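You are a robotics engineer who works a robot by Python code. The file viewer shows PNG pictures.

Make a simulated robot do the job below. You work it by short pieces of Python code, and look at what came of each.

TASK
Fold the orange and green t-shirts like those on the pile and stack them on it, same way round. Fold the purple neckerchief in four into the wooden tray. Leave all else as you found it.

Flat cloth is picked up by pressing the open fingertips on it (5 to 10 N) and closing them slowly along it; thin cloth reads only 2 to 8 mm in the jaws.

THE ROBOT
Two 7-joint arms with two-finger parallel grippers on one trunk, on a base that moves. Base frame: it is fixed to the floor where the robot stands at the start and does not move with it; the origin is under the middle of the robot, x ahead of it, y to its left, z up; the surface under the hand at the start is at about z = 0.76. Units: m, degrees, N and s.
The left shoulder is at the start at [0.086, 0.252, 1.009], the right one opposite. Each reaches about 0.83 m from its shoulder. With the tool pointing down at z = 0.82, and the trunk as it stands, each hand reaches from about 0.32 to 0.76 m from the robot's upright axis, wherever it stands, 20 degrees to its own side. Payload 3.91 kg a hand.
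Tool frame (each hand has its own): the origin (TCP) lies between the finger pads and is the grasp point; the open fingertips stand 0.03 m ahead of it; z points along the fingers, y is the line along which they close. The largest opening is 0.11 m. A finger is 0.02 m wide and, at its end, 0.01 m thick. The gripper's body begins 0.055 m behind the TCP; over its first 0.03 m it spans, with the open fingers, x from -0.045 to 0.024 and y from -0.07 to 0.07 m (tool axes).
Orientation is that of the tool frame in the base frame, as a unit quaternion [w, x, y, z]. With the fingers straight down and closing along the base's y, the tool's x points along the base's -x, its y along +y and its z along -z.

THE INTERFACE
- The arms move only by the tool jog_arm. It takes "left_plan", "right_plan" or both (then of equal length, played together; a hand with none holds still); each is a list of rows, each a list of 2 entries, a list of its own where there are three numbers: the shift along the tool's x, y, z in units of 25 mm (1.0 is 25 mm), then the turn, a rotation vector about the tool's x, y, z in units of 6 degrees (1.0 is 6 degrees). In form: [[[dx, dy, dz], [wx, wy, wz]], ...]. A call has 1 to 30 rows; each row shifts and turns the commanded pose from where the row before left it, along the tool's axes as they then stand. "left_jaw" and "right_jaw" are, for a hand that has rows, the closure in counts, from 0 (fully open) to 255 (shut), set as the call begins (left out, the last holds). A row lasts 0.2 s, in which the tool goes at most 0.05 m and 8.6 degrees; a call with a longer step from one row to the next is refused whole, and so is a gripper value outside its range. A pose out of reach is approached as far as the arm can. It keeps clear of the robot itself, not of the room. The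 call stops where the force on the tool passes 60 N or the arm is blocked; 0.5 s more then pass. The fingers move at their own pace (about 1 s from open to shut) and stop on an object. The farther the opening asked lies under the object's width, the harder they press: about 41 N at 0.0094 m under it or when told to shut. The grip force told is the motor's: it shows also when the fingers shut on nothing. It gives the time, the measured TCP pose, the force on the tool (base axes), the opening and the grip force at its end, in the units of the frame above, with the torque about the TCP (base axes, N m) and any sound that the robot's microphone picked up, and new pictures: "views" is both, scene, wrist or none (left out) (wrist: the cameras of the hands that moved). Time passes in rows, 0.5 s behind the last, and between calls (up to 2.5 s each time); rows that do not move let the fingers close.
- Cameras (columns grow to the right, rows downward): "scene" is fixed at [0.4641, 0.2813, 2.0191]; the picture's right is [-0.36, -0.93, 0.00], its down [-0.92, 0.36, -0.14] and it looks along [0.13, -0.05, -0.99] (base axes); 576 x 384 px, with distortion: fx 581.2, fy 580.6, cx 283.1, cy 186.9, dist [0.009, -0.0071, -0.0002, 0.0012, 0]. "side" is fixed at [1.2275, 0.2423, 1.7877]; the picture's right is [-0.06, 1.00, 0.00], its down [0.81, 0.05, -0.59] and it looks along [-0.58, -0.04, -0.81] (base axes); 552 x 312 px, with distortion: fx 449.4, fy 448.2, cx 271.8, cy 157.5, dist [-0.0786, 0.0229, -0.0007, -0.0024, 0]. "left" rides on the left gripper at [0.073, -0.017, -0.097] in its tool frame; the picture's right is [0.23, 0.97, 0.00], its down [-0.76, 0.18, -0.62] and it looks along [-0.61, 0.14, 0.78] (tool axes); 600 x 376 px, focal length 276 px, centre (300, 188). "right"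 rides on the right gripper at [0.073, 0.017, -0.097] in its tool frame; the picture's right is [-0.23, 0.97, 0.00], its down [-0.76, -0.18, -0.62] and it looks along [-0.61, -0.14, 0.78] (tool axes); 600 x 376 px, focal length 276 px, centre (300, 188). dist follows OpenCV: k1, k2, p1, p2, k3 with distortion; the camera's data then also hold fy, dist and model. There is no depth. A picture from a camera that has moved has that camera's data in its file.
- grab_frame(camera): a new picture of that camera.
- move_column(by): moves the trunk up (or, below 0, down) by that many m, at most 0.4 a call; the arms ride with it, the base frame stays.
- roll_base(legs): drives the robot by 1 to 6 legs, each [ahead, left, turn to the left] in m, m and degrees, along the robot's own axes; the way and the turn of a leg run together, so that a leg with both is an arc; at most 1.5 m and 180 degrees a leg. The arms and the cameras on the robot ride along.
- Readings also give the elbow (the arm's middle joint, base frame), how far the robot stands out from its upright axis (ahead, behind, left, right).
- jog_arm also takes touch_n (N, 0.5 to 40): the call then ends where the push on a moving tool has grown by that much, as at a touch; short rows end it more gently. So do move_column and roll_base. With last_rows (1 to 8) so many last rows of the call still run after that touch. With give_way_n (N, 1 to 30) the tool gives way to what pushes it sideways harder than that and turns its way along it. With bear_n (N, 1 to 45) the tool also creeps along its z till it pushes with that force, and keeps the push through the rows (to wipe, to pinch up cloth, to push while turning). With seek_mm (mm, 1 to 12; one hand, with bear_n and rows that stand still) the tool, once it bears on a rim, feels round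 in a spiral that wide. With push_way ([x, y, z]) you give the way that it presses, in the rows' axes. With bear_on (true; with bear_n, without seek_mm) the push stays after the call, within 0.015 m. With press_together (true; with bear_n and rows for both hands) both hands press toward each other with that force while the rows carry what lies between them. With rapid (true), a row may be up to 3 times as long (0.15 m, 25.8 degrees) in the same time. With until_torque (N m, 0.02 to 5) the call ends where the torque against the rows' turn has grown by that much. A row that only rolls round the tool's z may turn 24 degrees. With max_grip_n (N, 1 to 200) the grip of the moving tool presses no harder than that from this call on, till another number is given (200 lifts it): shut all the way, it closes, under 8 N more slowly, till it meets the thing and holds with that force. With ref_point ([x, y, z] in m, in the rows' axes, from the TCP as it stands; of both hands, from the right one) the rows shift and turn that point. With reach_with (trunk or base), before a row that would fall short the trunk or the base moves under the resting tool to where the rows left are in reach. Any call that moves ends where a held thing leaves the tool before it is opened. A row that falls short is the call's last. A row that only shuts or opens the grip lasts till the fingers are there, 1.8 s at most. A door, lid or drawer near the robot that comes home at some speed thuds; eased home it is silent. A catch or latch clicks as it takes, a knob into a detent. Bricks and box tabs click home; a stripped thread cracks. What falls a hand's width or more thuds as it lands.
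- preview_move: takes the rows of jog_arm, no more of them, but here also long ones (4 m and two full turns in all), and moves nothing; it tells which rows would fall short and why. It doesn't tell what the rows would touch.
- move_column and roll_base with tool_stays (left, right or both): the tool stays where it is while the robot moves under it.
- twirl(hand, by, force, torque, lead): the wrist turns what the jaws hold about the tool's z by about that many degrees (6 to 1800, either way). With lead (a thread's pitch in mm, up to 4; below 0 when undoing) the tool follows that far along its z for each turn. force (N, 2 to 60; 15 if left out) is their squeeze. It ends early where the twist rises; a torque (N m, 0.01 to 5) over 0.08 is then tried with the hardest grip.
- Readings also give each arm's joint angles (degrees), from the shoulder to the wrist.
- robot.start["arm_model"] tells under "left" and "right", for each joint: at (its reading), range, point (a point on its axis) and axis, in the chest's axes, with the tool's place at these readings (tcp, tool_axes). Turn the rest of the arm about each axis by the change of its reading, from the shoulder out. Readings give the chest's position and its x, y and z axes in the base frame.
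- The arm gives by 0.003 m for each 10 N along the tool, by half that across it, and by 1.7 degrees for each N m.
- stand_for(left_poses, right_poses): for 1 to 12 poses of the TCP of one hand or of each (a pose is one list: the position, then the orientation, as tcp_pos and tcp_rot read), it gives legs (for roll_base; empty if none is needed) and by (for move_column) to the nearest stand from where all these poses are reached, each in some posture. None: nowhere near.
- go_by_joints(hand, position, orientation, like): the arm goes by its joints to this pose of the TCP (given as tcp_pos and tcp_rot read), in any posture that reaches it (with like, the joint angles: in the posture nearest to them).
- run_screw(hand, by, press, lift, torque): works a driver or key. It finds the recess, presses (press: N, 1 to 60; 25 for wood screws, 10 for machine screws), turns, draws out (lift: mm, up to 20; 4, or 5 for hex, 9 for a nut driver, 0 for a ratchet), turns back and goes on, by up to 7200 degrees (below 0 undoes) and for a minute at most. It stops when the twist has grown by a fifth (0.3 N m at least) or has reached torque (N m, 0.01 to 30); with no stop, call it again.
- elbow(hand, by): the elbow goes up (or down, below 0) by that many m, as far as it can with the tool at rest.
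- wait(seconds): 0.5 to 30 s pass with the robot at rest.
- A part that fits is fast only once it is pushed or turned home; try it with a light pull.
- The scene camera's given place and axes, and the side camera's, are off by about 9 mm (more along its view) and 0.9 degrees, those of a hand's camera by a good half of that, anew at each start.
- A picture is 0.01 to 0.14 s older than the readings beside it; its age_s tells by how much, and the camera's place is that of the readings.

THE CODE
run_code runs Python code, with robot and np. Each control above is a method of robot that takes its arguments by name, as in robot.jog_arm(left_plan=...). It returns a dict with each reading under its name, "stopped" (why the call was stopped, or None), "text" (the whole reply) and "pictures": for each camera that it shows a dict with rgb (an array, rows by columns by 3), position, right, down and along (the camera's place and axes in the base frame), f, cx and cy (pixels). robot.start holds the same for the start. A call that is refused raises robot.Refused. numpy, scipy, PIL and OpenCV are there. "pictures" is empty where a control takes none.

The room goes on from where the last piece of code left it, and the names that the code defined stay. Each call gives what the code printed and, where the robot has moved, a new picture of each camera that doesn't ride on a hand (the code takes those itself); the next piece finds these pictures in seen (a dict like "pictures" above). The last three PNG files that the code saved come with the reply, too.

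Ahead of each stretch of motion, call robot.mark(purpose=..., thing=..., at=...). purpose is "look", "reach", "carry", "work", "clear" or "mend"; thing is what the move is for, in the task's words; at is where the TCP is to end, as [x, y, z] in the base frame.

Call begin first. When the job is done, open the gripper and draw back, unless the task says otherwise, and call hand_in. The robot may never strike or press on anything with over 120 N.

Request:
begin()

```text
The code runs in /workdir/runs/start0.
t: 0.0
left_tcp_pos: [0.5023, 0.3242, 0.9224]
left_tcp_rot: [0.001, -0.004, 1.0, -0.001]
left_contact_force: [0.0, 0.0, 0.0]
left_ft_torque: [0.0, 0.0, 0.0]
left_width: 0.11
left_gripper_force: 0.1
left_joint angles: [141.7, 59.7, -93.4, 105.7, -79.0, 98.1, -133.0]
left_elbow: [0.272, 0.5241, 1.063]
right_tcp_pos: [0.5091, -0.0905, 0.934]
right_tcp_rot: [0.003, 0.003, 1.0, -0.002]
right_contact_force: [0.0, 0.0, 0.0]
right_ft_torque: [0.0, 0.0, 0.0]
right_width: 0.11
right_gripper_force: 0.1
right_joint angles: [137.2, 26.1, -85.8, 97.8, -78.4, 97.9, -106.7]
right_elbow: [0.3909, -0.371, 1.076]
trunk travel left (down, up): [-0.269, 0.245]
robot x, y, heading: [-0.0008, -0.0004, -0.3]
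stands out: [0.55, 0.32, 0.59, 0.43]
chest position: [0.0696, 0.0, 1.0209]
chest axes: [[0.8169, 0.0, -0.5768], [0.0, 1.0, 0.0], [0.5768, 0.0, 0.8169]]
at 0 s; pictures: scene, side
```

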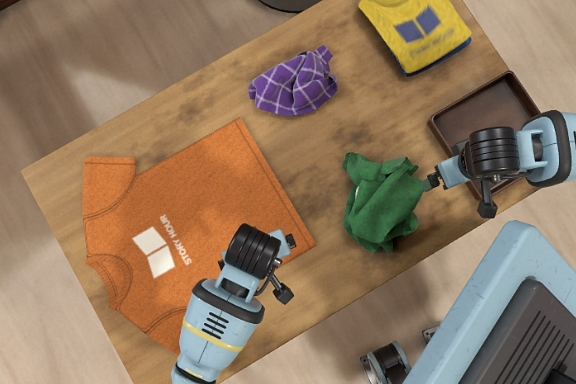

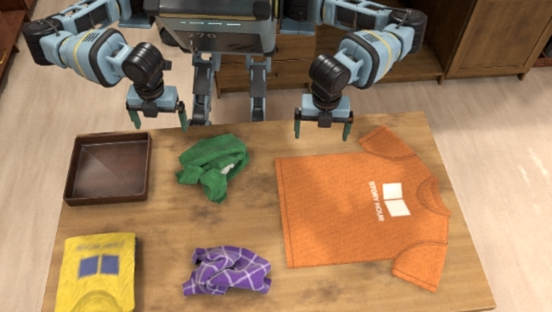

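```python
import numpy as np, cv2, json
from PIL import Image
print(robot.start.keys())
P=robot.start['pictures']
for k,v in P.items():
    print(k,{a:(b if a!='rgb' else b.shape) for a,b in v.items()})
print(robot.start['arm_model'])
def up(rgb,s=3,name='a.png',box=None):
    if box: rgb=rgb[box[1]:box[3],box[0]:box[2]]
    Image.fromarray(cv2.resize(np.ascontiguousarray(rgb),None,fx=s,fy=s,interpolation=cv2.INTER_CUBIC)).save(name)
up(P['scene']['rgb'],3,'scene.png'); up(P['side']['rgb'],3,'side.png')
r=robot.grab_frame(camera='left'); print(r.keys(), r['pictures'].keys())
L0=r['pictures']['left']
R0=robot.grab_frame(camera='right')['pictures']['right']
up(np.vstack([L0['rgb'],R0['rgb']]),2,'wr.png')
print({a:(b if a!='rgb' else b.shape) for a,b in L0.items()})
```

```text
dict_keys(['stopped', 'text', 't', 'left_tcp_pos', 'left_tcp_rot', 'left_contact_force', 'left_ft_torque', 'left_width', 'left_gripper_force', 'left_joint angles', 'left_elbow', 'right_tcp_pos', 'right_tcp_rot', 'right_contact_force', 'right_ft_torque', 'right_width', 'right_gripper_force', 'right_joint angles', 'right_elbow', 'trunk travel left (down, up)', 'robot x, y, heading', 'stands out', 'chest position', 'chest axes', 'pictures', 'arm_model'])
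scene {'position': array([0.4641, 0.2813, 2.0191]), 'right': array([-0.3621, -0.9321,  0.    ]), 'down': array([-0.9231,  0.3586, -0.1391]), 'along': array([ 0.1296, -0.0504, -0.9903]), 'f': 581.2, 'cx': 283.1, 'cy': 186.9, 'fy': 580.6, 'dist': array([ 0.009 , -0.0071, -0.0002,  0.0012,  0.    ]), 'model': 'radial', 'age_s': 0.105, 'rgb': (384, 576, 3)}
right {'position': array([ 0.4353, -0.0726,  1.0304]), 'right': array([ 0.2344,  0.9721, -0.0017]), 'down': array([ 0.7564, -0.1814,  0.6285]), 'along': array([ 0.6107, -0.1486, -0.7778]), 'f': 275.5, 'cx': 300.0, 'cy': 188.0, 'age_s': 0.103, 'rgb': (376, 600, 3)}
left {'position': array([0.4303, 0.3067, 1.019 ]), 'right': array([-0.2343,  0.9721, -0.0017]), 'down': array([0.7594, 0.1841, 0.6241]), 'along': array([ 0.607 ,  0.145 , -0.7814]), 'f': 275.5, 'cx': 300.0, 'cy': 188.0, 'age_s': 0.131, 'rgb': (376, 600, 3)}
side {'position': array([1.2275, 0.2423, 1.7877]), 'right': array([-0.0648,  0.9979,  0.    ]), 'down': array([ 0.8089,  0.0526, -0.5857]), 'along': array([-0.5844, -0.038 , -0.8106]), 'f': 449.4, 'cx': 271.8, 'cy': 157.5, 'fy': 448.2, 'dist': array([-0.0786,  0.0229, -0.0007, -0.0024,  0.    ]), 'model': 'radial', 'age_s': 0.115, 'rgb': (312, 552, 3)}
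{'left': {'at': [141.75, 59.74, -93.35, 105.71, -79.01, 98.06, -133.03], 'range': [[-66.0, 170.0], [-23.0, 147.0], [-147.0, 147.0], [2.0, 144.0], [-164.0, 164.0], [-115.0, 115.0], [-172.0, 172.0]], 'point': [[0.02, 0.182, 0.0], [0.02, 0.252, 0.0], [0.0512, 0.3382, 0.0395], [0.1412, 0.5244, 0.1509], [0.2015, 0.4746, 0.2177], [0.3004, 0.3246, 0.3242], [0.3323, 0.3245, 0.2793]], 'axis': [[0.0, -1.0, 0.0], [-0.7853, 0.0, 0.6191], [-0.312, -0.8637, -0.3958], [0.7527, 0.0295, -0.6578], [-0.4736, 0.7182, -0.5097], [0.5925, 0.688, 0.4189], [-0.5788, 0.0019, 0.8155]], 'slides': [False, False, False, False, False, False, False], 'tcp': [0.4104, 0.3242, 0.1692], 'tool_axes': [[-0.8155, -0.0078, -0.5787], [-0.0053, 1.0, -0.006], [0.5788, -0.0019, -0.8155]]}, 'right': {'at': [137.16, 26.07, -85.79, 97.8, -78.45, 97.9, -106.71], 'range': [[-66.0, 170.0], [-23.0, 147.0], [-147.0, 147.0], [2.0, 144.0], [-164.0, 164.0], [-115.0, 115.0], [-172.0, 172.0]], 'point': [[0.02, -0.182, 0.0], [0.02, -0.252, 0.0], [0.081, -0.2959, 0.0658], [0.2306, -0.3714, 0.2303], [0.2654, -0.2877, 0.2788], [0.2986, -0.0898, 0.337], [0.3306, -0.09, 0.2922]], 'axis': [[0.0, -1.0, 0.0], [0.7333, 0.0, -0.68], [0.6108, -0.4394, 0.6587], [-0.7532, -0.0659, 0.6545], [0.159, 0.9472, 0.2784], [-0.7762, 0.2942, -0.5576], [0.5825, -0.0039, -0.8128]], 'slides': [False, False, False, False, False, False, False], 'tcp': [0.4092, -0.0905, 0.1825], 'tool_axes': [[-0.8128, 0.007, -0.5825], [0.008, 1.0, 0.0009], [0.5825, -0.0039, -0.8128]]}}
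dict_keys(['stopped', 'text', 'taken', 'pictures']) dict_keys(['left'])
{'position': array([0.4303, 0.3067, 1.019 ]), 'right': array([-0.2343,  0.9721, -0.0017]), 'down': array([0.7594, 0.1841, 0.6241]), 'along': array([ 0.607 ,  0.145 , -0.7814]), 'f': 275.5, 'cx': 300.0, 'cy': 188.0, 'age_s': 0.131, 'rgb': (376, 600, 3)}
at 0 s; pictures: scene.png, side.png, wr.png
```

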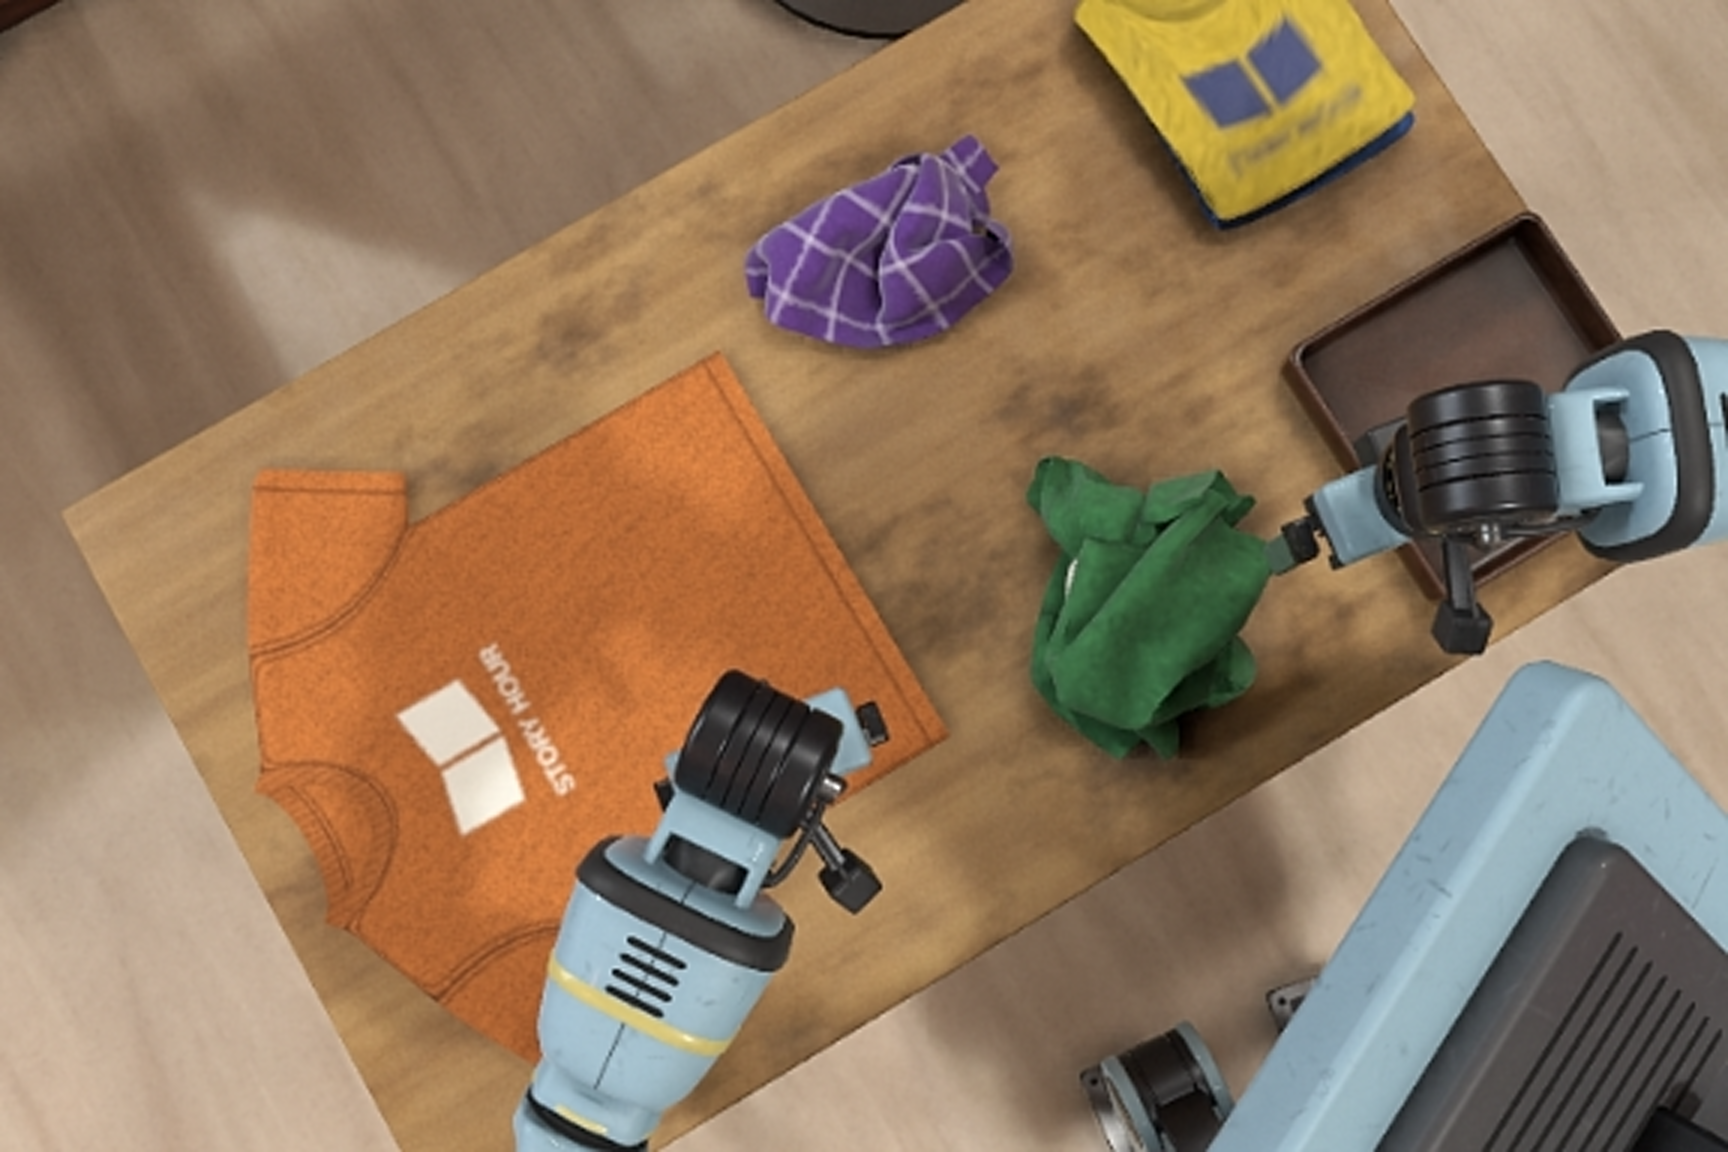

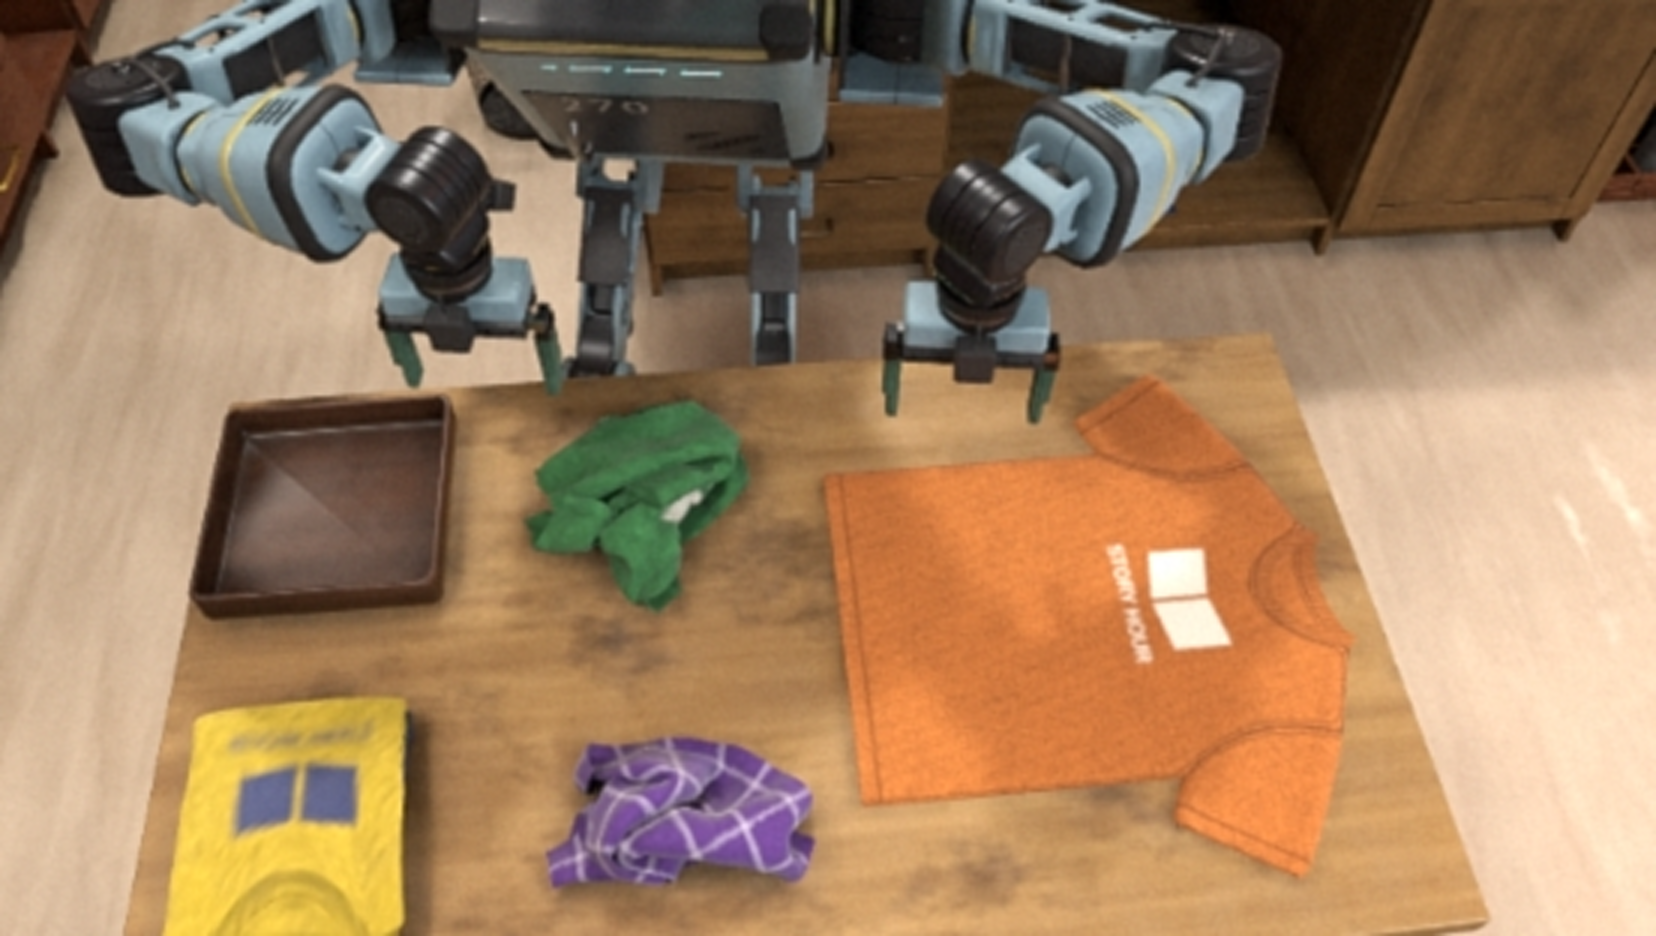

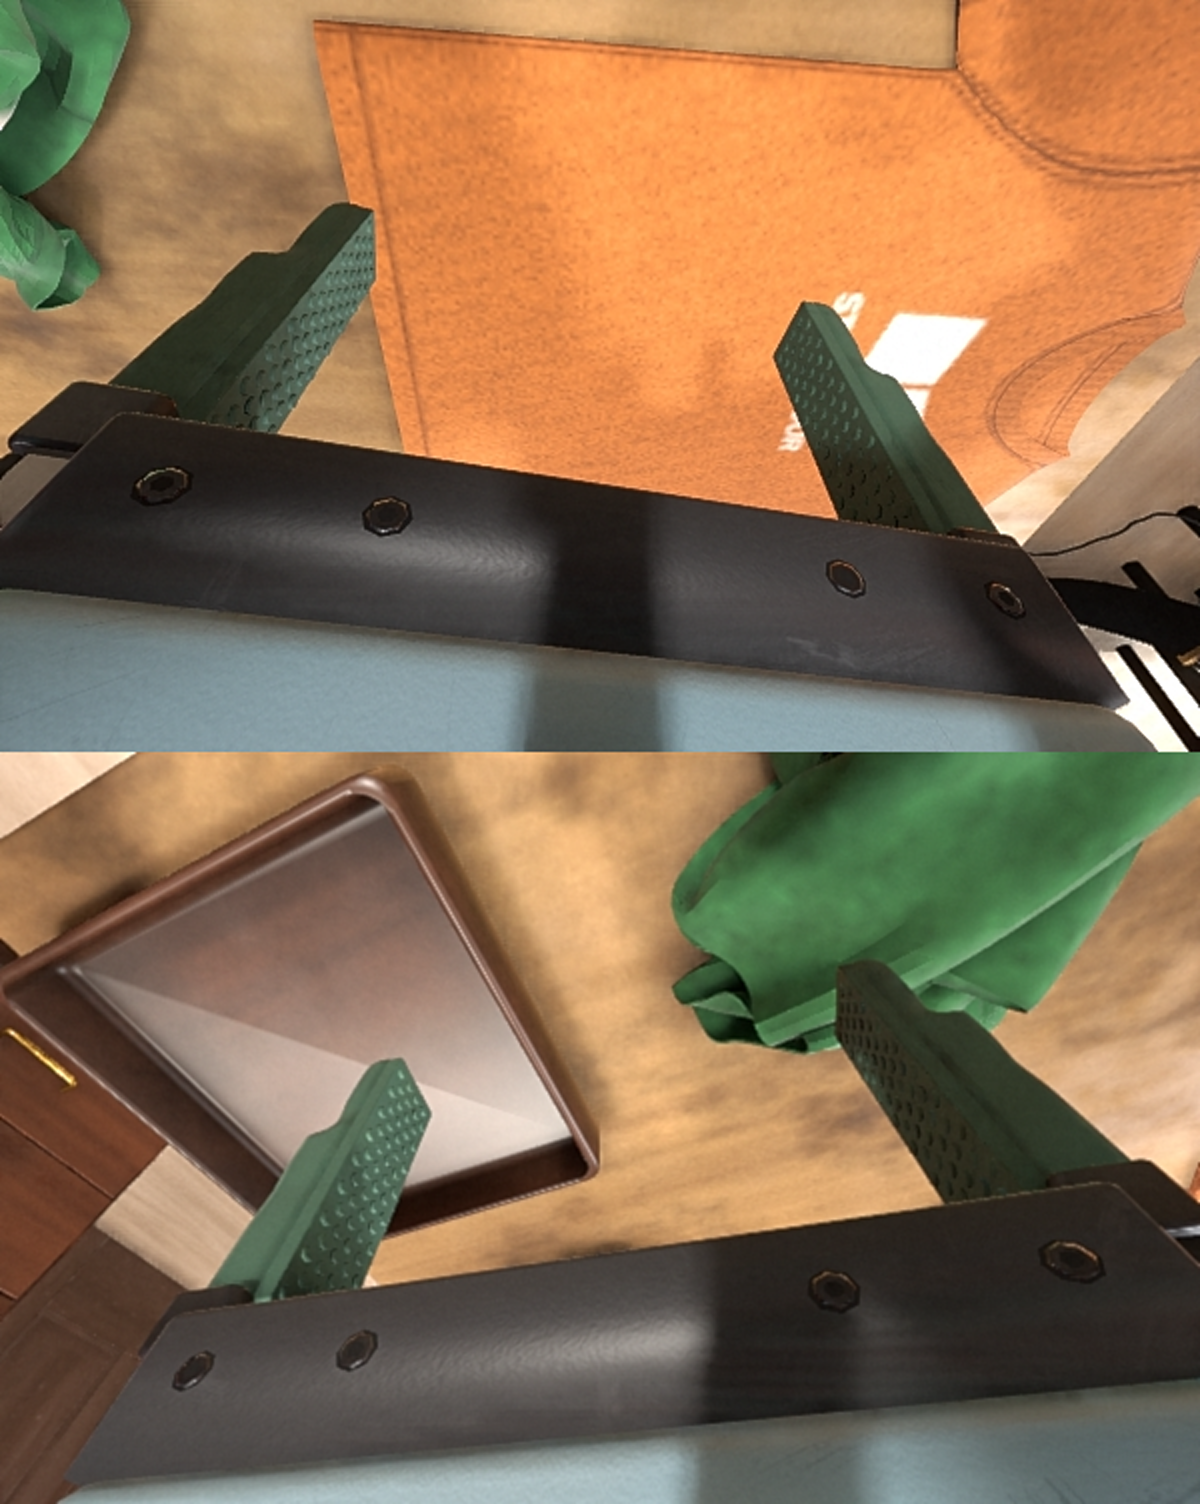

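```python
from scipy.spatial.transform import Rotation as Rot
import time
def proj(c,X):
    X=np.asarray(X,float); d=X-c['position']
    z=d@c['along']; x=d@c['right']/z; y=d@c['down']/z
    if 'dist' in c:
        k1,k2,p1,p2,k3=c['dist']; r2=x*x+y*y; s=1+k1*r2+k2*r2*r2+k3*r2**3
        x,y=x*s+2*p1*x*y+p2*(r2+2*x*x), y*s+p1*(r2+2*y*y)+2*p2*x*y
    u=np.stack([c['cx']+c['f']*x,c['cy']+c.get('fy',c['f'])*y],-1)
    u[z<=0]=-1e4
    return u
def ray(c,u,v):
    x=(u-c['cx'])/c['f']; y=(v-c['cy'])/c.get('fy',c['f'])
    if 'dist' in c:
        k1,k2,p1,p2,k3=c['dist']; x0,y0=x,y
        for i in range(20):
            r2=x*x+y*y; s=1+k1*r2+k2*r2*r2+k3*r2**3
            x,y=(x0-2*p1*x*y-p2*(r2+2*x*x))/s,(y0-p1*(r2+2*y*y)-2*p2*x*y)/s
    d=c['along']+x*c['right']+y*c['down']; return d/np.linalg.norm(d)
def onz(c,u,v,z=0.76):
    d=ray(c,u,v); return c['position']+d*(z-c['position'][2])/d[2]
def tri(obs):
    A=np.zeros((3,3));b=np.zeros(3)
    for c,u,v in obs:
        d=ray(c,u,v);M=np.eye(3)-np.outer(d,d);A+=M;b+=M@c['position']
    X=np.linalg.solve(A,b)
    return X,[float(np.linalg.norm(np.cross(X-c['position'],ray(c,u,v)))) for c,u,v in obs]
def ortho(c,z=0.76,xr=(0.25,1.1),yr=(-0.5,0.9),res=0.001,name=None,grid=0.1):
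    # up = +x, left = +y
    xs=np.arange(xr[1],xr[0],-res); ys=np.arange(yr[1],yr[0],-res)
    Y,X=np.meshgrid(ys,xs); U=proj(c,np.stack([X,Y,np.full_like(X,z)],-1)).astype(np.float32)
    im=cv2.remap(np.ascontiguousarray(c['rgb']),U[...,0],U[...,1],cv2.INTER_CUBIC)
    if grid:
        ov=im.copy()
        for x in np.arange(np.ceil(xr[0]/grid)*grid,xr[1],grid):
            r=int(round((xr[1]-x)/res)); cv2.line(ov,(0,r),(im.shape[1],r),(255,255,255),1); cv2.putText(im,'%.2f'%x,(2,r-2),0,0.5,(0,255,255),1);cv2.putText(ov,'%.2f'%x,(2,r-2),0,0.5,(0,255,255),1)
        for y in np.arange(np.ceil(yr[0]/grid)*grid,yr[1],grid):
            q=int(round((yr[1]-y)/res)); cv2.line(ov,(q,0),(q,im.shape[0]),(255,255,255),1); cv2.putText(im,'%.2f'%y,(q+2,14),0,0.5,(0,255,255),1);cv2.putText(ov,'%.2f'%y,(q+2,14),0,0.5,(0,255,255),1)
        im=cv2.addWeighted(im,0.7,ov,0.3,0)
    if name: Image.fromarray(im).save(name)
    return im
ortho(P['scene'],name='o1.png');ortho(P['side'],name='o2.png')
pairs={'hem far':((719,351),(865,803)),'hem near':((949,736),(825,476)),'sl far tip':((256,470),(1305,877)),'sl far in':((404,474),(1177,820)),'pit far':((408,526),(1181,775)),'tablecorner':((64,515),(1489,920)),'collar far':((257,790),(1356,638))}
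for k,(a,b) in pairs.items():
    a=(np.array(a)+.5)/3-.5;b=(np.array(b)+.5)/3-.5
    X,e=tri([(P['scene'],*a),(P['side'],*b)]);print(k,X.round(4),np.round(e,4),onz(P['scene'],*a).round(3),onz(P['side'],*b).round(3))
```

```text
hem far [0.8111 0.2526 0.7616] [0.0018 0.0018] [0.811 0.251 0.76 ] [0.811 0.254 0.76 ]
hem near [0.4853 0.1994 0.7552] [0.0028 0.0028] [0.485 0.197 0.76 ] [0.489 0.202 0.76 ]
sl far tip [0.8518 0.6022 0.757 ] [0.0017 0.0017] [0.85 0.6  0.76] [0.853 0.603 0.76 ]
sl far in [0.8095 0.5027 0.7575] [0.0029 0.0029] [0.808 0.499 0.76 ] [0.811 0.505 0.76 ]
pit far [0.771  0.5106 0.7591] [0.0011 0.0011] [0.771 0.509 0.76 ] [0.771 0.512 0.76 ]
tablecorner [0.8755 0.7499 0.7434] [0.0024 0.0024] [0.869 0.741 0.76 ] [0.881 0.744 0.76 ]
collar far [0.6301 0.6782 0.7531] [0.0028 0.0028] [0.629 0.673 0.76 ] [0.634 0.678 0.76 ]
at 0 s; pictures: o1.png, o2.png
```

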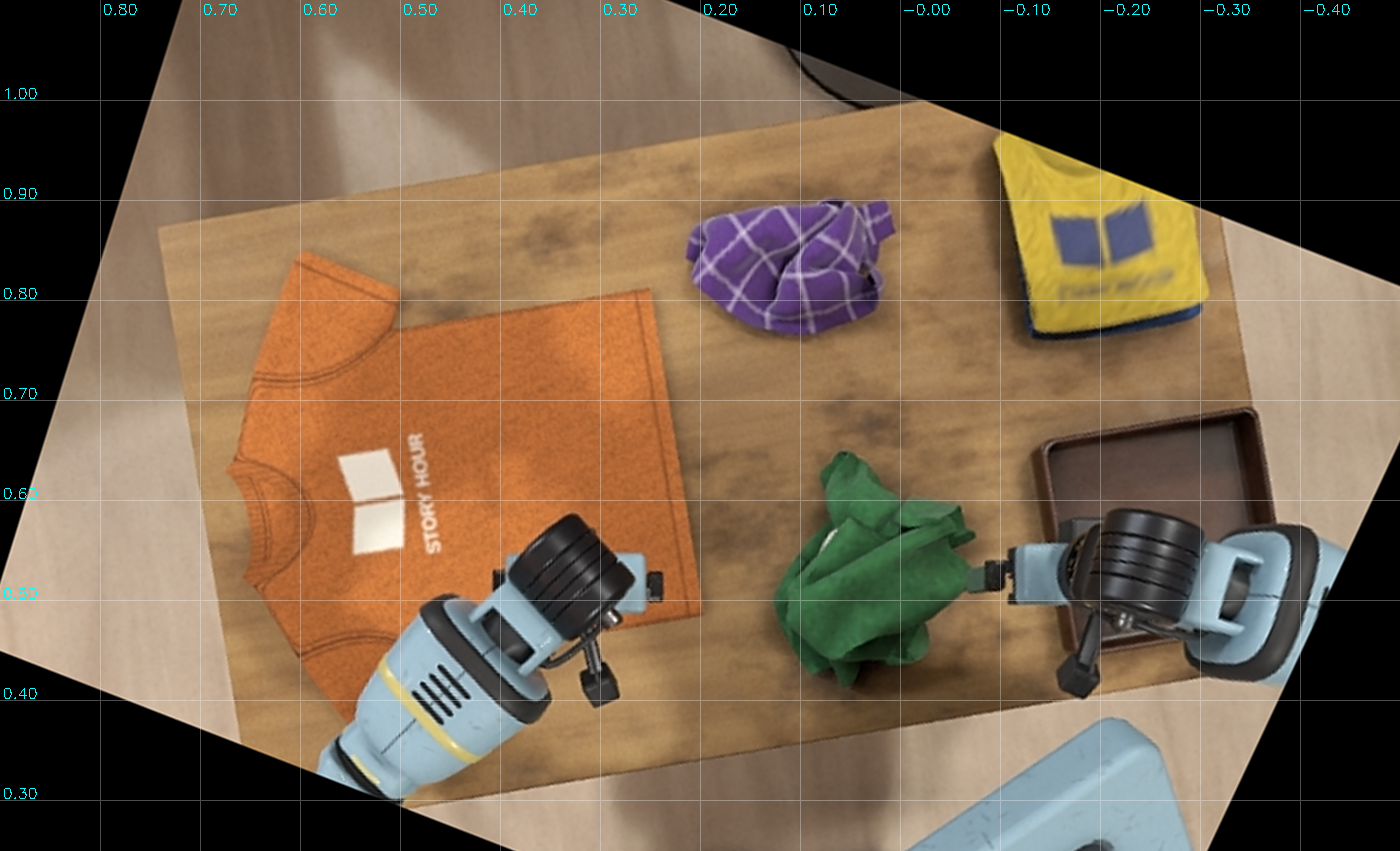

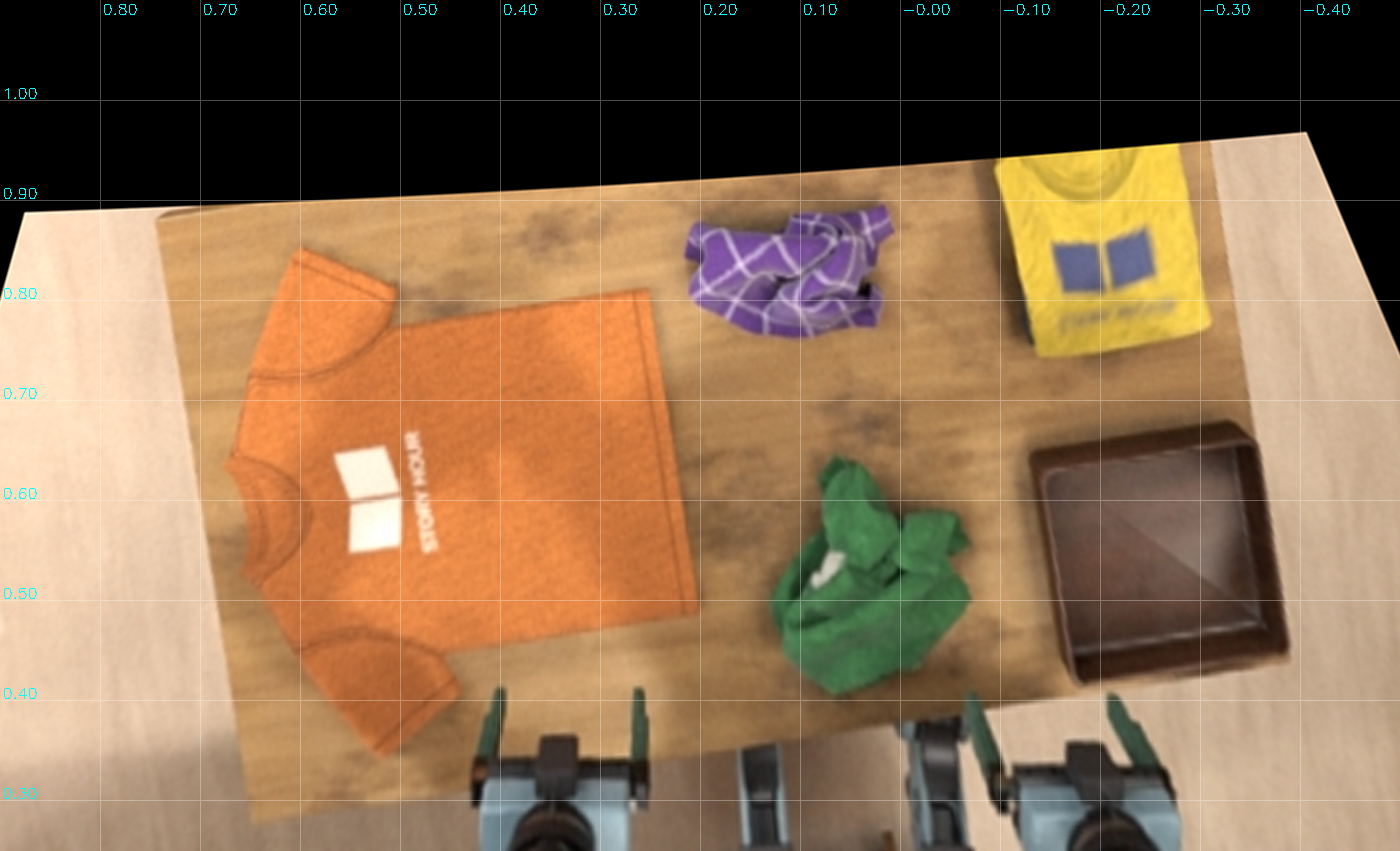

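```python
def avg(cam,n=6):
    cs=[robot.grab_frame(camera=cam)['pictures'][cam] for i in range(n)]
    c=dict(cs[-1]); c['rgb']=np.mean([x['rgb'] for x in cs],0).round().astype(np.uint8); return c
S0=avg('scene');D0=avg('side')
up(S0['rgb'],8,'a.png',(340,0,490,100)); up(D0['rgb'],8,'b.png',(35,215,165,312))
down=[0,0,1,0]
print(robot.stand_for(left_poses=[[0.97,-0.10,0.82]+down,[0.76,-0.13,0.9]+down],right_poses=[[0.99,-0.26,0.82]+down,[0.78,-0.29,0.9]+down]))
print(robot.stand_for(left_poses=[[0.83,0.55,0.79]+down,[0.37,0.48,0.79]+down],right_poses=[[0.80,0.26,0.79]+down,[0.49,0.21,0.79]+down]))
print(robot.preview_move(right_plan=[[[-12,12,5.5],[0,0,0]]]))
print(onz(S0,385,370,0.1),onz(S0,430,335,0.1))
```

```text
{'stopped': None, 'text': 'legs: [[0.75, -0.6, 0.0], [0.0, 0.0, 60.0]]\nby: 0.0', 'legs': [[0.75, -0.6, 0.0], [0.0, 0.0, 60.0]], 'by': 0.0, 'pictures': {}}
{'stopped': None, 'text': 'legs: None\nby: None', 'legs': None, 'by': None, 'pictures': {}}
{'stopped': None, 'text': "right hand would fall short: row 1 (row 1: the arm would meet the robot's body; short by 0.249 m and 0.0 degrees; no clear posture reaches the last pose from here; it does with the base 0.212 m ahead and 0.212 to the left; with reach_with the robot looks for a place from which the rows are in reach)", 'right hand would fall short': "row 1 (row 1: the arm would meet the robot's body; short by 0.249 m and 0.0 degrees; no clear posture reaches the last pose from here; it does with the base 0.212 m ahead and 0.212 to the left; with reach_with the robot looks for a place from which the rows are in reach)", 'pictures': {}}
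[0.04749241 0.09477193 0.1       ] [ 0.09579917 -0.08193602  0.1       ]
at 0 s; pictures: scene, side, a.png, b.png
```

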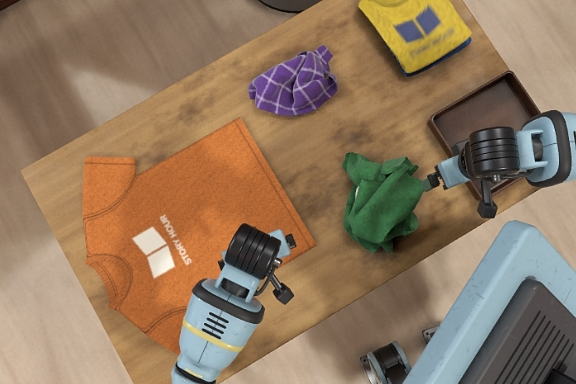

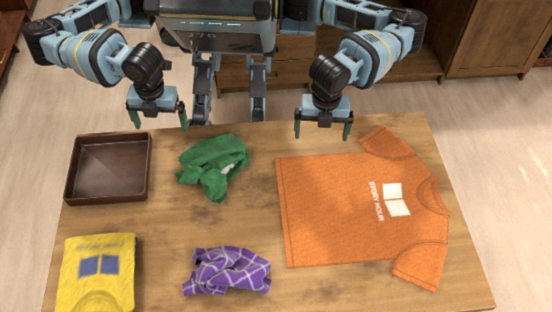

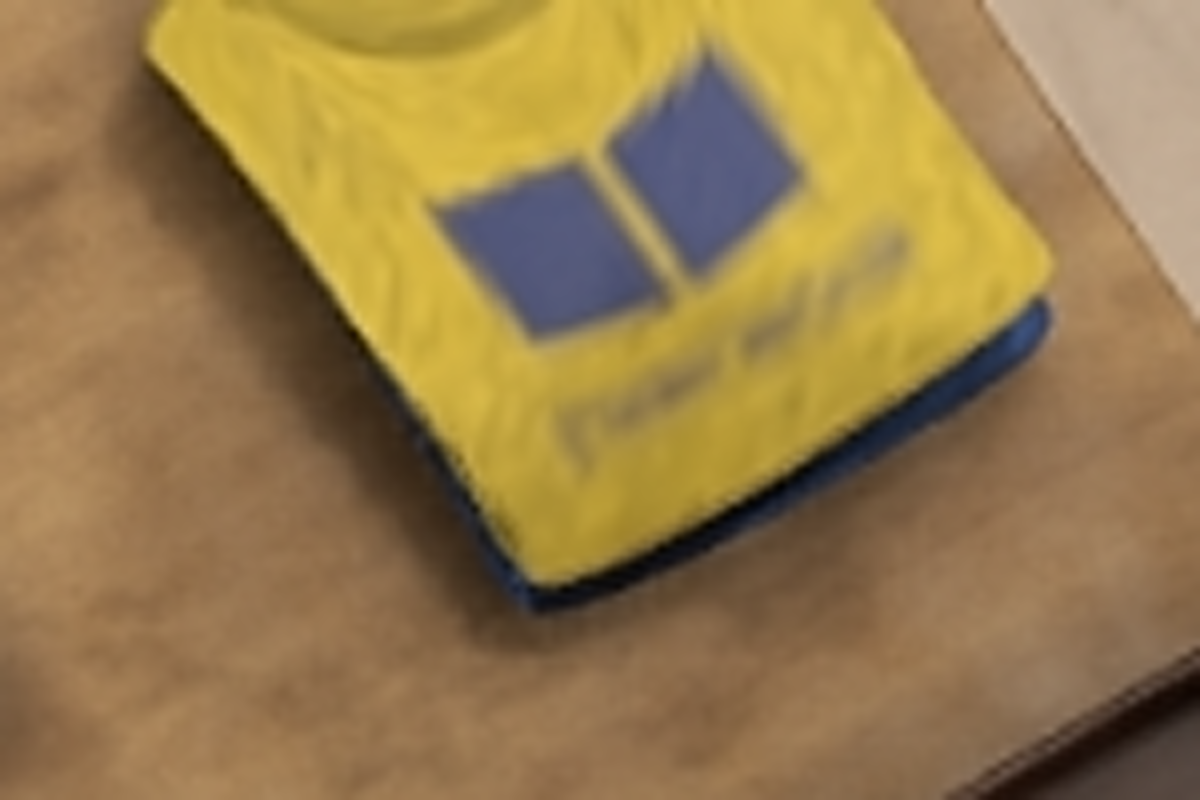

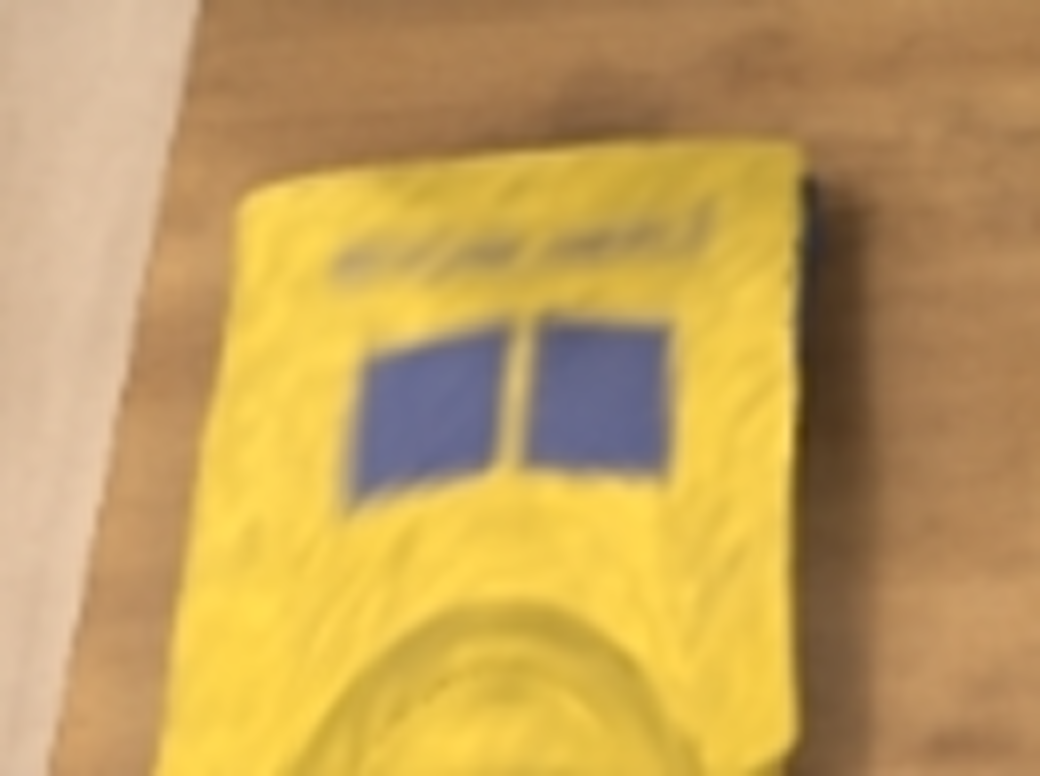

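```python
fa=lambda p:(np.array(p)+.5)/8-.5+[340,0]; fb=lambda p:(np.array(p)+.5)/8-.5+[35,215]
pp={'nearL':((535,588),(803,143)),'nearR':((1056,272),(238,200)),'farL':((145,48),(800,745)),'bookTL':((432,205),(668,482)),'bookTR':((708,42),(345,513)),'bookBL':((535,342),(673,325)),'bookBR':((808,180),(362,355)),'neck':((440,55),(510,600))}
TH=np.radians(9.0); A=np.array([np.cos(TH),np.sin(TH),0]); B=np.array([-np.sin(TH),np.cos(TH),0]); Z=np.array([0,0,1.])
ab=lambda X:np.array([np.dot(X,A),np.dot(X,B),X[2]])
W=lambda a,b,z:a*A+b*B+z*Z
for k,(a,b) in pp.items():
    X,e=tri([(S0,*fa(a)),(D0,*fb(b))]);print(k,X.round(4),np.round(e,4),ab(X).round(3))
print('orange (side cam)')
for k,p in {'hem far':(865,803),'hem near':(825,476),'cuffU far':(1305,877),'cuffL far':(1177,820),'pit far':(1181,775),'sh far':(1340,731),'collar far':(1356,638),'collar near':(1316,540),'sh near':(1249,463),'cuffU near':(1153,375),'cuffL near':(1076,421),'pit near':(1094,455),'bookT1':(1203,549),'bookT2':(1231,645),'T nl':(1270,335),'T fl':(1489,920),'T r1':(125,930),'T r2':(190,625),'T n':(500,388),'tray1':(230,403),'tray2':(453,396),'tray3':(440,600),'tray4':(195,617)}.items():
    print(k,ab(onz(D0,*((np.array(p)+.5)/3-.5),0.758)).round(3))
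for k,p in {'T far1':(64,515),'T far2':(960,5),'T r1':(1395,5),'T r2':(1525,208),'T n1':(680,1135),'T n2':(1610,575)}.items():
    print(k,ab(onz(S0,*((np.array(p)+.5)/3-.5),0.758)).round(3))
for k,(a,b) in {'tray farL':((1290,356),(438,587)),'tray farR':((1530,212),(193,603))}.items():
    a=(np.array(a)+.5)/3-.5;b=(np.array(b)+.5)/3-.5
    X,e=tri([(S0,*a),(D0,*b)]);print(k,ab(X).round(3),np.round(e,4))
```

```text
nearL [ 0.7608 -0.1229  0.7963] [0.0003 0.0003] [ 0.732 -0.24   0.796]
nearR [ 0.7924 -0.2922  0.7953] [0.0007 0.0007] [ 0.737 -0.413  0.795]
farL [ 0.9434 -0.0816  0.7958] [0.0008 0.0008] [ 0.919 -0.228  0.796]
bookTL [ 0.8715 -0.1372  0.798 ] [0.0009 0.0009] [ 0.839 -0.272  0.798]
bookTR [ 0.888  -0.228   0.7972] [0.0002 0.0002] [ 0.841 -0.364  0.797]
bookBL [ 0.8242 -0.1474  0.8001] [0.001 0.001] [ 0.791 -0.275  0.8  ]
bookBR [ 0.8404 -0.237   0.7991] [0.0001 0.0001] [ 0.793 -0.366  0.799]
neck [ 0.9113 -0.1632  0.8018] [0.0071 0.0071] [ 0.875 -0.304  0.802]
orange (side cam)
hem far [0.84  0.125 0.758]
hem near [0.513 0.124 0.758]
cuffU far [0.936 0.463 0.758]
cuffL far [0.879 0.373 0.758]
pit far [0.841 0.385 0.758]
sh far [0.817 0.53  0.758]
collar far [0.731 0.572 0.758]
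collar near [0.628 0.567 0.758]
sh near [0.535 0.529 0.758]
cuffU near [0.419 0.463 0.758]
cuffL near [0.47  0.373 0.758]
pit near [0.512 0.382 0.758]
bookT1 [0.627 0.459 0.758]
bookT2 [0.727 0.459 0.758]
T nl [0.377 0.598 0.758]
T fl [0.986 0.598 0.758]
T r1 [ 0.895 -0.455  0.758]
T r2 [ 0.624 -0.45   0.758]
T n [ 0.376 -0.187  0.758]
tray1 [ 0.37  -0.455  0.758]
tray2 [ 0.382 -0.233  0.758]
tray3 [ 0.617 -0.229  0.758]
tray4 [ 0.616 -0.447  0.758]
T far1 [0.975 0.597 0.758]
T far2 [ 0.985 -0.173  0.758]
T r1 [ 0.817 -0.459  0.758]
T r2 [ 0.632 -0.456  0.758]
T n1 [0.366 0.422 0.758]
T n2 [ 0.369 -0.356  0.758]
tray farL [ 0.622 -0.228  0.789] [0.0042 0.0042]
tray farR [ 0.624 -0.435  0.796] [0.0021 0.0021]
at 0 s; pictures: none, as the robot has not moved
```

```python
def Rdown(yaw=0.,tilt=0.,tdir=0.):
    # fingers down; yaw (deg, table frame; 0: closing along b, camera toward robot); tilt: fingers point toward table-direction tdir
    R=Rot.from_euler('z',TH+np.radians(yaw))*Rot.from_quat([0,1,0,0])
    if tilt:
        d=np.cos(np.radians(tdir))*A+np.sin(np.radians(tdir))*B
        R=Rot.from_rotvec(np.cross(d,Z)*np.radians(tilt))*R
    return R
def q(R): x=R.as_quat(); return [float(x[3]),*map(float,x[:3])]
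def fq(x): return Rot.from_quat([x[1],x[2],x[3],x[0]])
def pose(p,R): return [*map(float,p),*q(R)]
print(Rdown(0,30,0).apply([0,0,1]))
for a in (0.75,0.8,0.85,0.9,0.93,0.96,1.0):
    r=robot.stand_for(right_poses=[pose(W(a,-0.1,0.79),Rdown())]); r2=robot.stand_for(right_poses=[pose(W(a,-0.1,0.79),Rdown(0,30,0))])
    print(a,r['legs'],r['by'],'| tilt',r2['legs'],r2['by'])
for a in (0.3,0.35,0.4,0.45):
    r=robot.stand_for(right_poses=[pose(W(a,-0.1,0.79),Rdown())]);print(a,r['legs'],r['by'])
```

```text
[ 0.49384417  0.07821723 -0.8660254 ]
0.75 [[0.225, 0.075, 0.0]] 0.0 | tilt [[0.15, 0.0, 0.0]] 0.0
0.8 [[0.225, 0.15, 0.0]] 0.0 | tilt [[0.15, 0.075, 0.0]] 0.0
0.85 [[0.225, 0.075, 0.0], [0.0, 0.0, 15.0]] 0.0 | tilt [[0.225, 0.075, 0.0]] 0.0
0.9 [[0.225, 0.075, 0.0], [0.0, 0.0, 30.0]] 0.0 | tilt [[0.225, 0.15, 0.0]] 0.0
0.93 [[0.225, 0.15, 0.0], [0.0, 0.0, 30.0]] 0.0 | tilt [[0.225, 0.075, 0.0], [0.0, 0.0, 15.0]] 0.0
0.96 [[0.225, 0.0, 0.0], [0.0, 0.0, 60.0]] 0.1 | tilt [[0.225, 0.15, 0.0], [0.0, 0.0, 15.0]] 0.0
1.0 [[0.225, 0.0, 0.0], [0.0, 0.0, 60.0]] 0.1 | tilt [[0.225, 0.075, 0.0], [0.0, 0.0, 30.0]] 0.0
0.3 [] 0.0
0.35 [] 0.0
0.4 [] 0.0
0.45 [] 0.0
at 0 s; pictures: scene, side
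```

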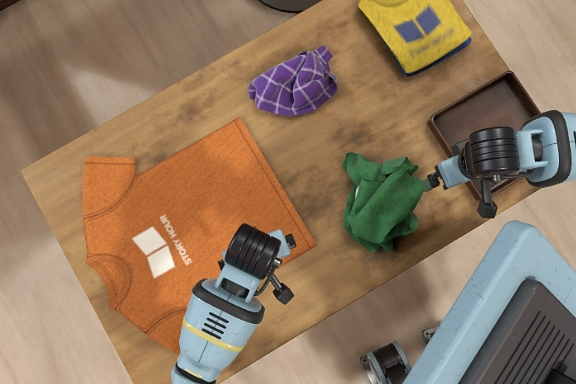

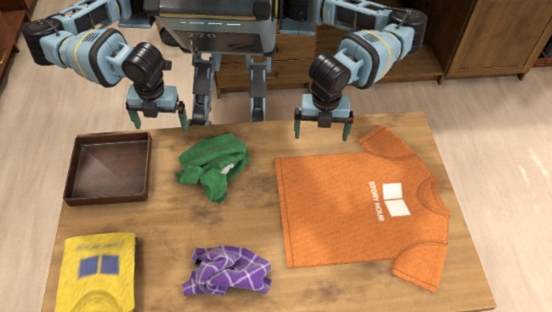

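```python
AM=robot.start['arm_model']
ST=dict(robot.start)
def rod(k,t):
    K=np.array([[0,-k[2],k[1]],[k[2],0,-k[0]],[-k[1],k[0],0]]);return np.eye(3)+np.sin(t)*K+(1-np.cos(t))*K@K
MD={}
for h in ('left','right'):
    m=AM[h]; ax=np.array(m['axis']);ax/=np.linalg.norm(ax,axis=1)[:,None]
    MD[h]=dict(at=np.array(m['at']),rg=np.array(m['range']),pt=np.array(m['point']),ax=ax,tcp=np.array(m['tcp']),R=Rot.from_matrix(np.array(m['tool_axes']).T).as_matrix())
def fk(h,j):
    m=MD[h];R=np.eye(3);t=np.zeros(3);ps=[];as_=[]
    for i in range(7):
        ps.append(R@m['pt'][i]+t);as_.append(R@m['ax'][i])
        Ri=rod(m['ax'][i],np.radians(j[i]-m['at'][i]));t=t+R@(m['pt'][i]-Ri@m['pt'][i]);R=R@Ri
    return R@m['tcp']+t,R@m['R'],np.array(ps),np.array(as_)
def chest_of(a,b,hd,dz=0):
    Rz=Rot.from_euler('z',TH+np.radians(hd)).as_matrix()
    return W(a,b,0)+Rz@np.array([0.0704,0,1.0209+dz]),Rz@np.array(robot.start['chest axes']).T
def chest_now(): return np.array(ST['chest position']),np.array(ST['chest axes']).T
def ik(h,p,R,ch,j0,it=60):
    cp,cR=ch;p=cR.T@(p-cp);Rt=cR.T@R.as_matrix();j=np.array(j0,float);rg=MD[h]['rg'];mid=rg.mean(1);half=(rg[:,1]-rg[:,0])/2
    for k in range(it):
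        x,Rc,ps,ax=fk(h,j);e=np.r_[p-x,0.25*Rot.from_matrix(Rt@Rc.T).as_rotvec()]
        J=np.vstack([np.cross(ax,x-ps).T,0.25*ax.T]);Ji=J.T@np.linalg.inv(J@J.T+2e-4*np.eye(6))
        g=-0.15*((j-mid)/half)**7
        d=Ji@e+(np.eye(7)-Ji@J)@g*(k<it-8);d*=min(1,0.3/(np.abs(d).max()+1e-9))
        j=np.clip(j+np.degrees(d),rg[:,0]+1,rg[:,1]-1)
        if np.linalg.norm(e)<3e-4 and np.abs(d).max()<3e-3:break
    x,Rc,ps,ax=fk(h,j);err=np.linalg.norm(np.r_[p-x,0.25*Rot.from_matrix(Rt@Rc.T).as_rotvec()])
    return j,err,np.minimum(j-rg[:,0],rg[:,1]-j).min(),(cR@ps.T).T+cp
def chain(h,poses,ch,j0=None,verbose=False):
    j=np.array(ST[h+'_joint angles'] if j0 is None else j0);E=[];M=[]
    for p,R in poses:
        j,e,m,ps=ik(h,p,R,ch,j);E.append(e);M.append(m)
        if verbose:print(h,ab(p).round(3),j.round(0),round(e,4),round(m),'elbow',ab(ps[3]).round(2))
    return max(E),min(M)
tip=lambda p,R:(np.array(p)-R.apply([0,0,0.03]),R)   # fingertip point -> TCP pose
ZT=0.758
def flip_poses(a,yaw,t0,t1):
    return [tip(W(a,0.137,ZT),Rdown(yaw,t0,90)),tip(W(a,0.12,ZT+.22),Rdown(yaw,t0/2,90)),tip(W(a,0.09,ZT+.44),Rdown(yaw)),tip(W(a,0.35,ZT+.23),Rdown(yaw,t1/2,-90)),tip(W(a,0.56,ZT),Rdown(yaw,t1,-90))]
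for far in ('right','left'):
  near='left' if far=='right' else 'right'
  for hd in ((0,20,40) if far=='right' else (0,-20,-40)):
    for (ba,bb) in ((0.15,0.2),(0.2,0.2),(0.15,0.35),(0.2,0.35),(0.2,0.5)):
        ch=chest_of(ba,bb,hd);o=[]
        for h,a in ((far,0.81),(near,0.545)):
            for yaw in (90,-90):
                e,m=chain(h,flip_poses(a,yaw,20,30),ch);o.append('%s%+d e%.3f m%2d'%(h[0],yaw,e,m))
        print(far,hd,ba,bb,' | '.join(o))
```

```text
right 0 0.15 0.2 r+90 e0.556 m 1 | r-90 e0.471 m 1 | l+90 e0.053 m 1 | l-90 e0.344 m 1
right 0 0.2 0.2 r+90 e0.531 m 1 | r-90 e0.437 m 1 | l+90 e0.043 m 1 | l-90 e0.346 m 1
right 0 0.15 0.35 r+90 e0.391 m 1 | r-90 e0.325 m 1 | l+90 e1.090 m 1 | l-90 e0.670 m 1
right 0 0.2 0.35 r+90 e0.458 m 1 | r-90 e0.333 m 1 | l+90 e0.191 m 1 | l-90 e0.238 m 1
right 0 0.2 0.5 r+90 e0.454 m 1 | r-90 e0.075 m 1 | l+90 e0.401 m 1 | l-90 e0.421 m 1
right 20 0.15 0.2 r+90 e0.334 m 1 | r-90 e0.215 m 1 | l+90 e0.657 m 1 | l-90 e0.317 m 1
right 20 0.2 0.2 r+90 e0.323 m 1 | r-90 e0.226 m 1 | l+90 e0.165 m 1 | l-90 e0.308 m 1
right 20 0.15 0.35 r+90 e0.404 m 1 | r-90 e0.085 m 1 | l+90 e0.529 m 1 | l-90 e0.645 m 1
right 20 0.2 0.35 r+90 e0.397 m 1 | r-90 e0.114 m 1 | l+90 e0.340 m 1 | l-90 e0.659 m 1
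right 20 0.2 0.5 r+90 e0.487 m 1 | r-90 e0.133 m 1 | l+90 e0.645 m 1 | l-90 e0.536 m 1
right 40 0.15 0.2 r+90 e0.293 m 1 | r-90 e0.140 m 1 | l+90 e0.345 m 1 | l-90 e0.415 m 1
right 40 0.2 0.2 r+90 e0.247 m 1 | r-90 e0.150 m 1 | l+90 e0.253 m 1 | l-90 e0.406 m 1
right 40 0.15 0.35 r+90 e0.388 m 1 | r-90 e0.188 m 1 | l+90 e0.529 m 1 | l-90 e0.672 m 1
right 40 0.2 0.35 r+90 e0.371 m 1 | r-90 e0.155 m 1 | l+90 e0.464 m 1 | l-90 e0.541 m 1
right 40 0.2 0.5 r+90 e0.504 m 1 | r-90 e0.004 m 1 | l+90 e0.629 m 1 | l-90 e0.634 m 1
left 0 0.15 0.2 l+90 e0.135 m 3 | l-90 e0.420 m 1 | r+90 e0.473 m 1 | r-90 e0.450 m 1
left 0 0.2 0.2 l+90 e0.592 m 1 | l-90 e0.698 m 1 | r+90 e0.470 m 1 | r-90 e0.447 m 1
left 0 0.15 0.35 l+90 e0.263 m 6 | l-90 e0.351 m 1 | r+90 e0.251 m 1 | r-90 e0.214 m 1
left 0 0.2 0.35 l+90 e0.218 m 3 | l-90 e0.622 m 1 | r+90 e0.207 m 1 | r-90 e0.197 m 1
left 0 0.2 0.5 l+90 e0.392 m 1 | l-90 e0.534 m 1 | r+90 e0.370 m 1 | r-90 e0.152 m 1
left -20 0.15 0.2 l+90 e1.405 m 1 | l-90 e0.394 m 1 | r+90 e0.611 m 1 | r-90 e0.589 m 1
left -20 0.2 0.2 l+90 e0.047 m 1 | l-90 e0.404 m 1 | r+90 e0.569 m 1 | r-90 e0.563 m 1
left -20 0.15 0.35 l+90 e0.132 m 2 | l-90 e0.298 m 1 | r+90 e0.421 m 1 | r-90 e0.382 m 1
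left -20 0.2 0.35 l+90 e0.104 m 1 | l-90 e0.276 m 1 | r+90 e0.372 m 1 | r-90 e0.355 m 1
left -20 0.2 0.5 l+90 e0.200 m 7 | l-90 e0.279 m 1 | r+90 e0.414 m 1 | r-90 e0.136 m 1
left -40 0.15 0.2 l+90 e0.070 m 1 | l-90 e0.420 m 1 | r+90 e0.677 m 1 | r-90 e0.647 m 1
left -40 0.2 0.2 l+90 e0.071 m 1 | l-90 e0.403 m 1 | r+90 e0.629 m 1 | r-90 e0.616 m 1
left -40 0.15 0.35 l+90 e1.372 m 1 | l-90 e0.320 m 1 | r+90 e0.530 m 1 | r-90 e0.502 m 1
left -40 0.2 0.35 l+90 e0.047 m 1 | l-90 e0.301 m 1 | r+90 e0.482 m 1 | r-90 e0.471 m 1
left -40 0.2 0.5 l+90 e0.123 m 2 | l-90 e0.557 m 1 | r+90 e0.465 m 1 | r-90 e0.283 m 1
at 0 s; pictures: none, as the robot has not moved
```

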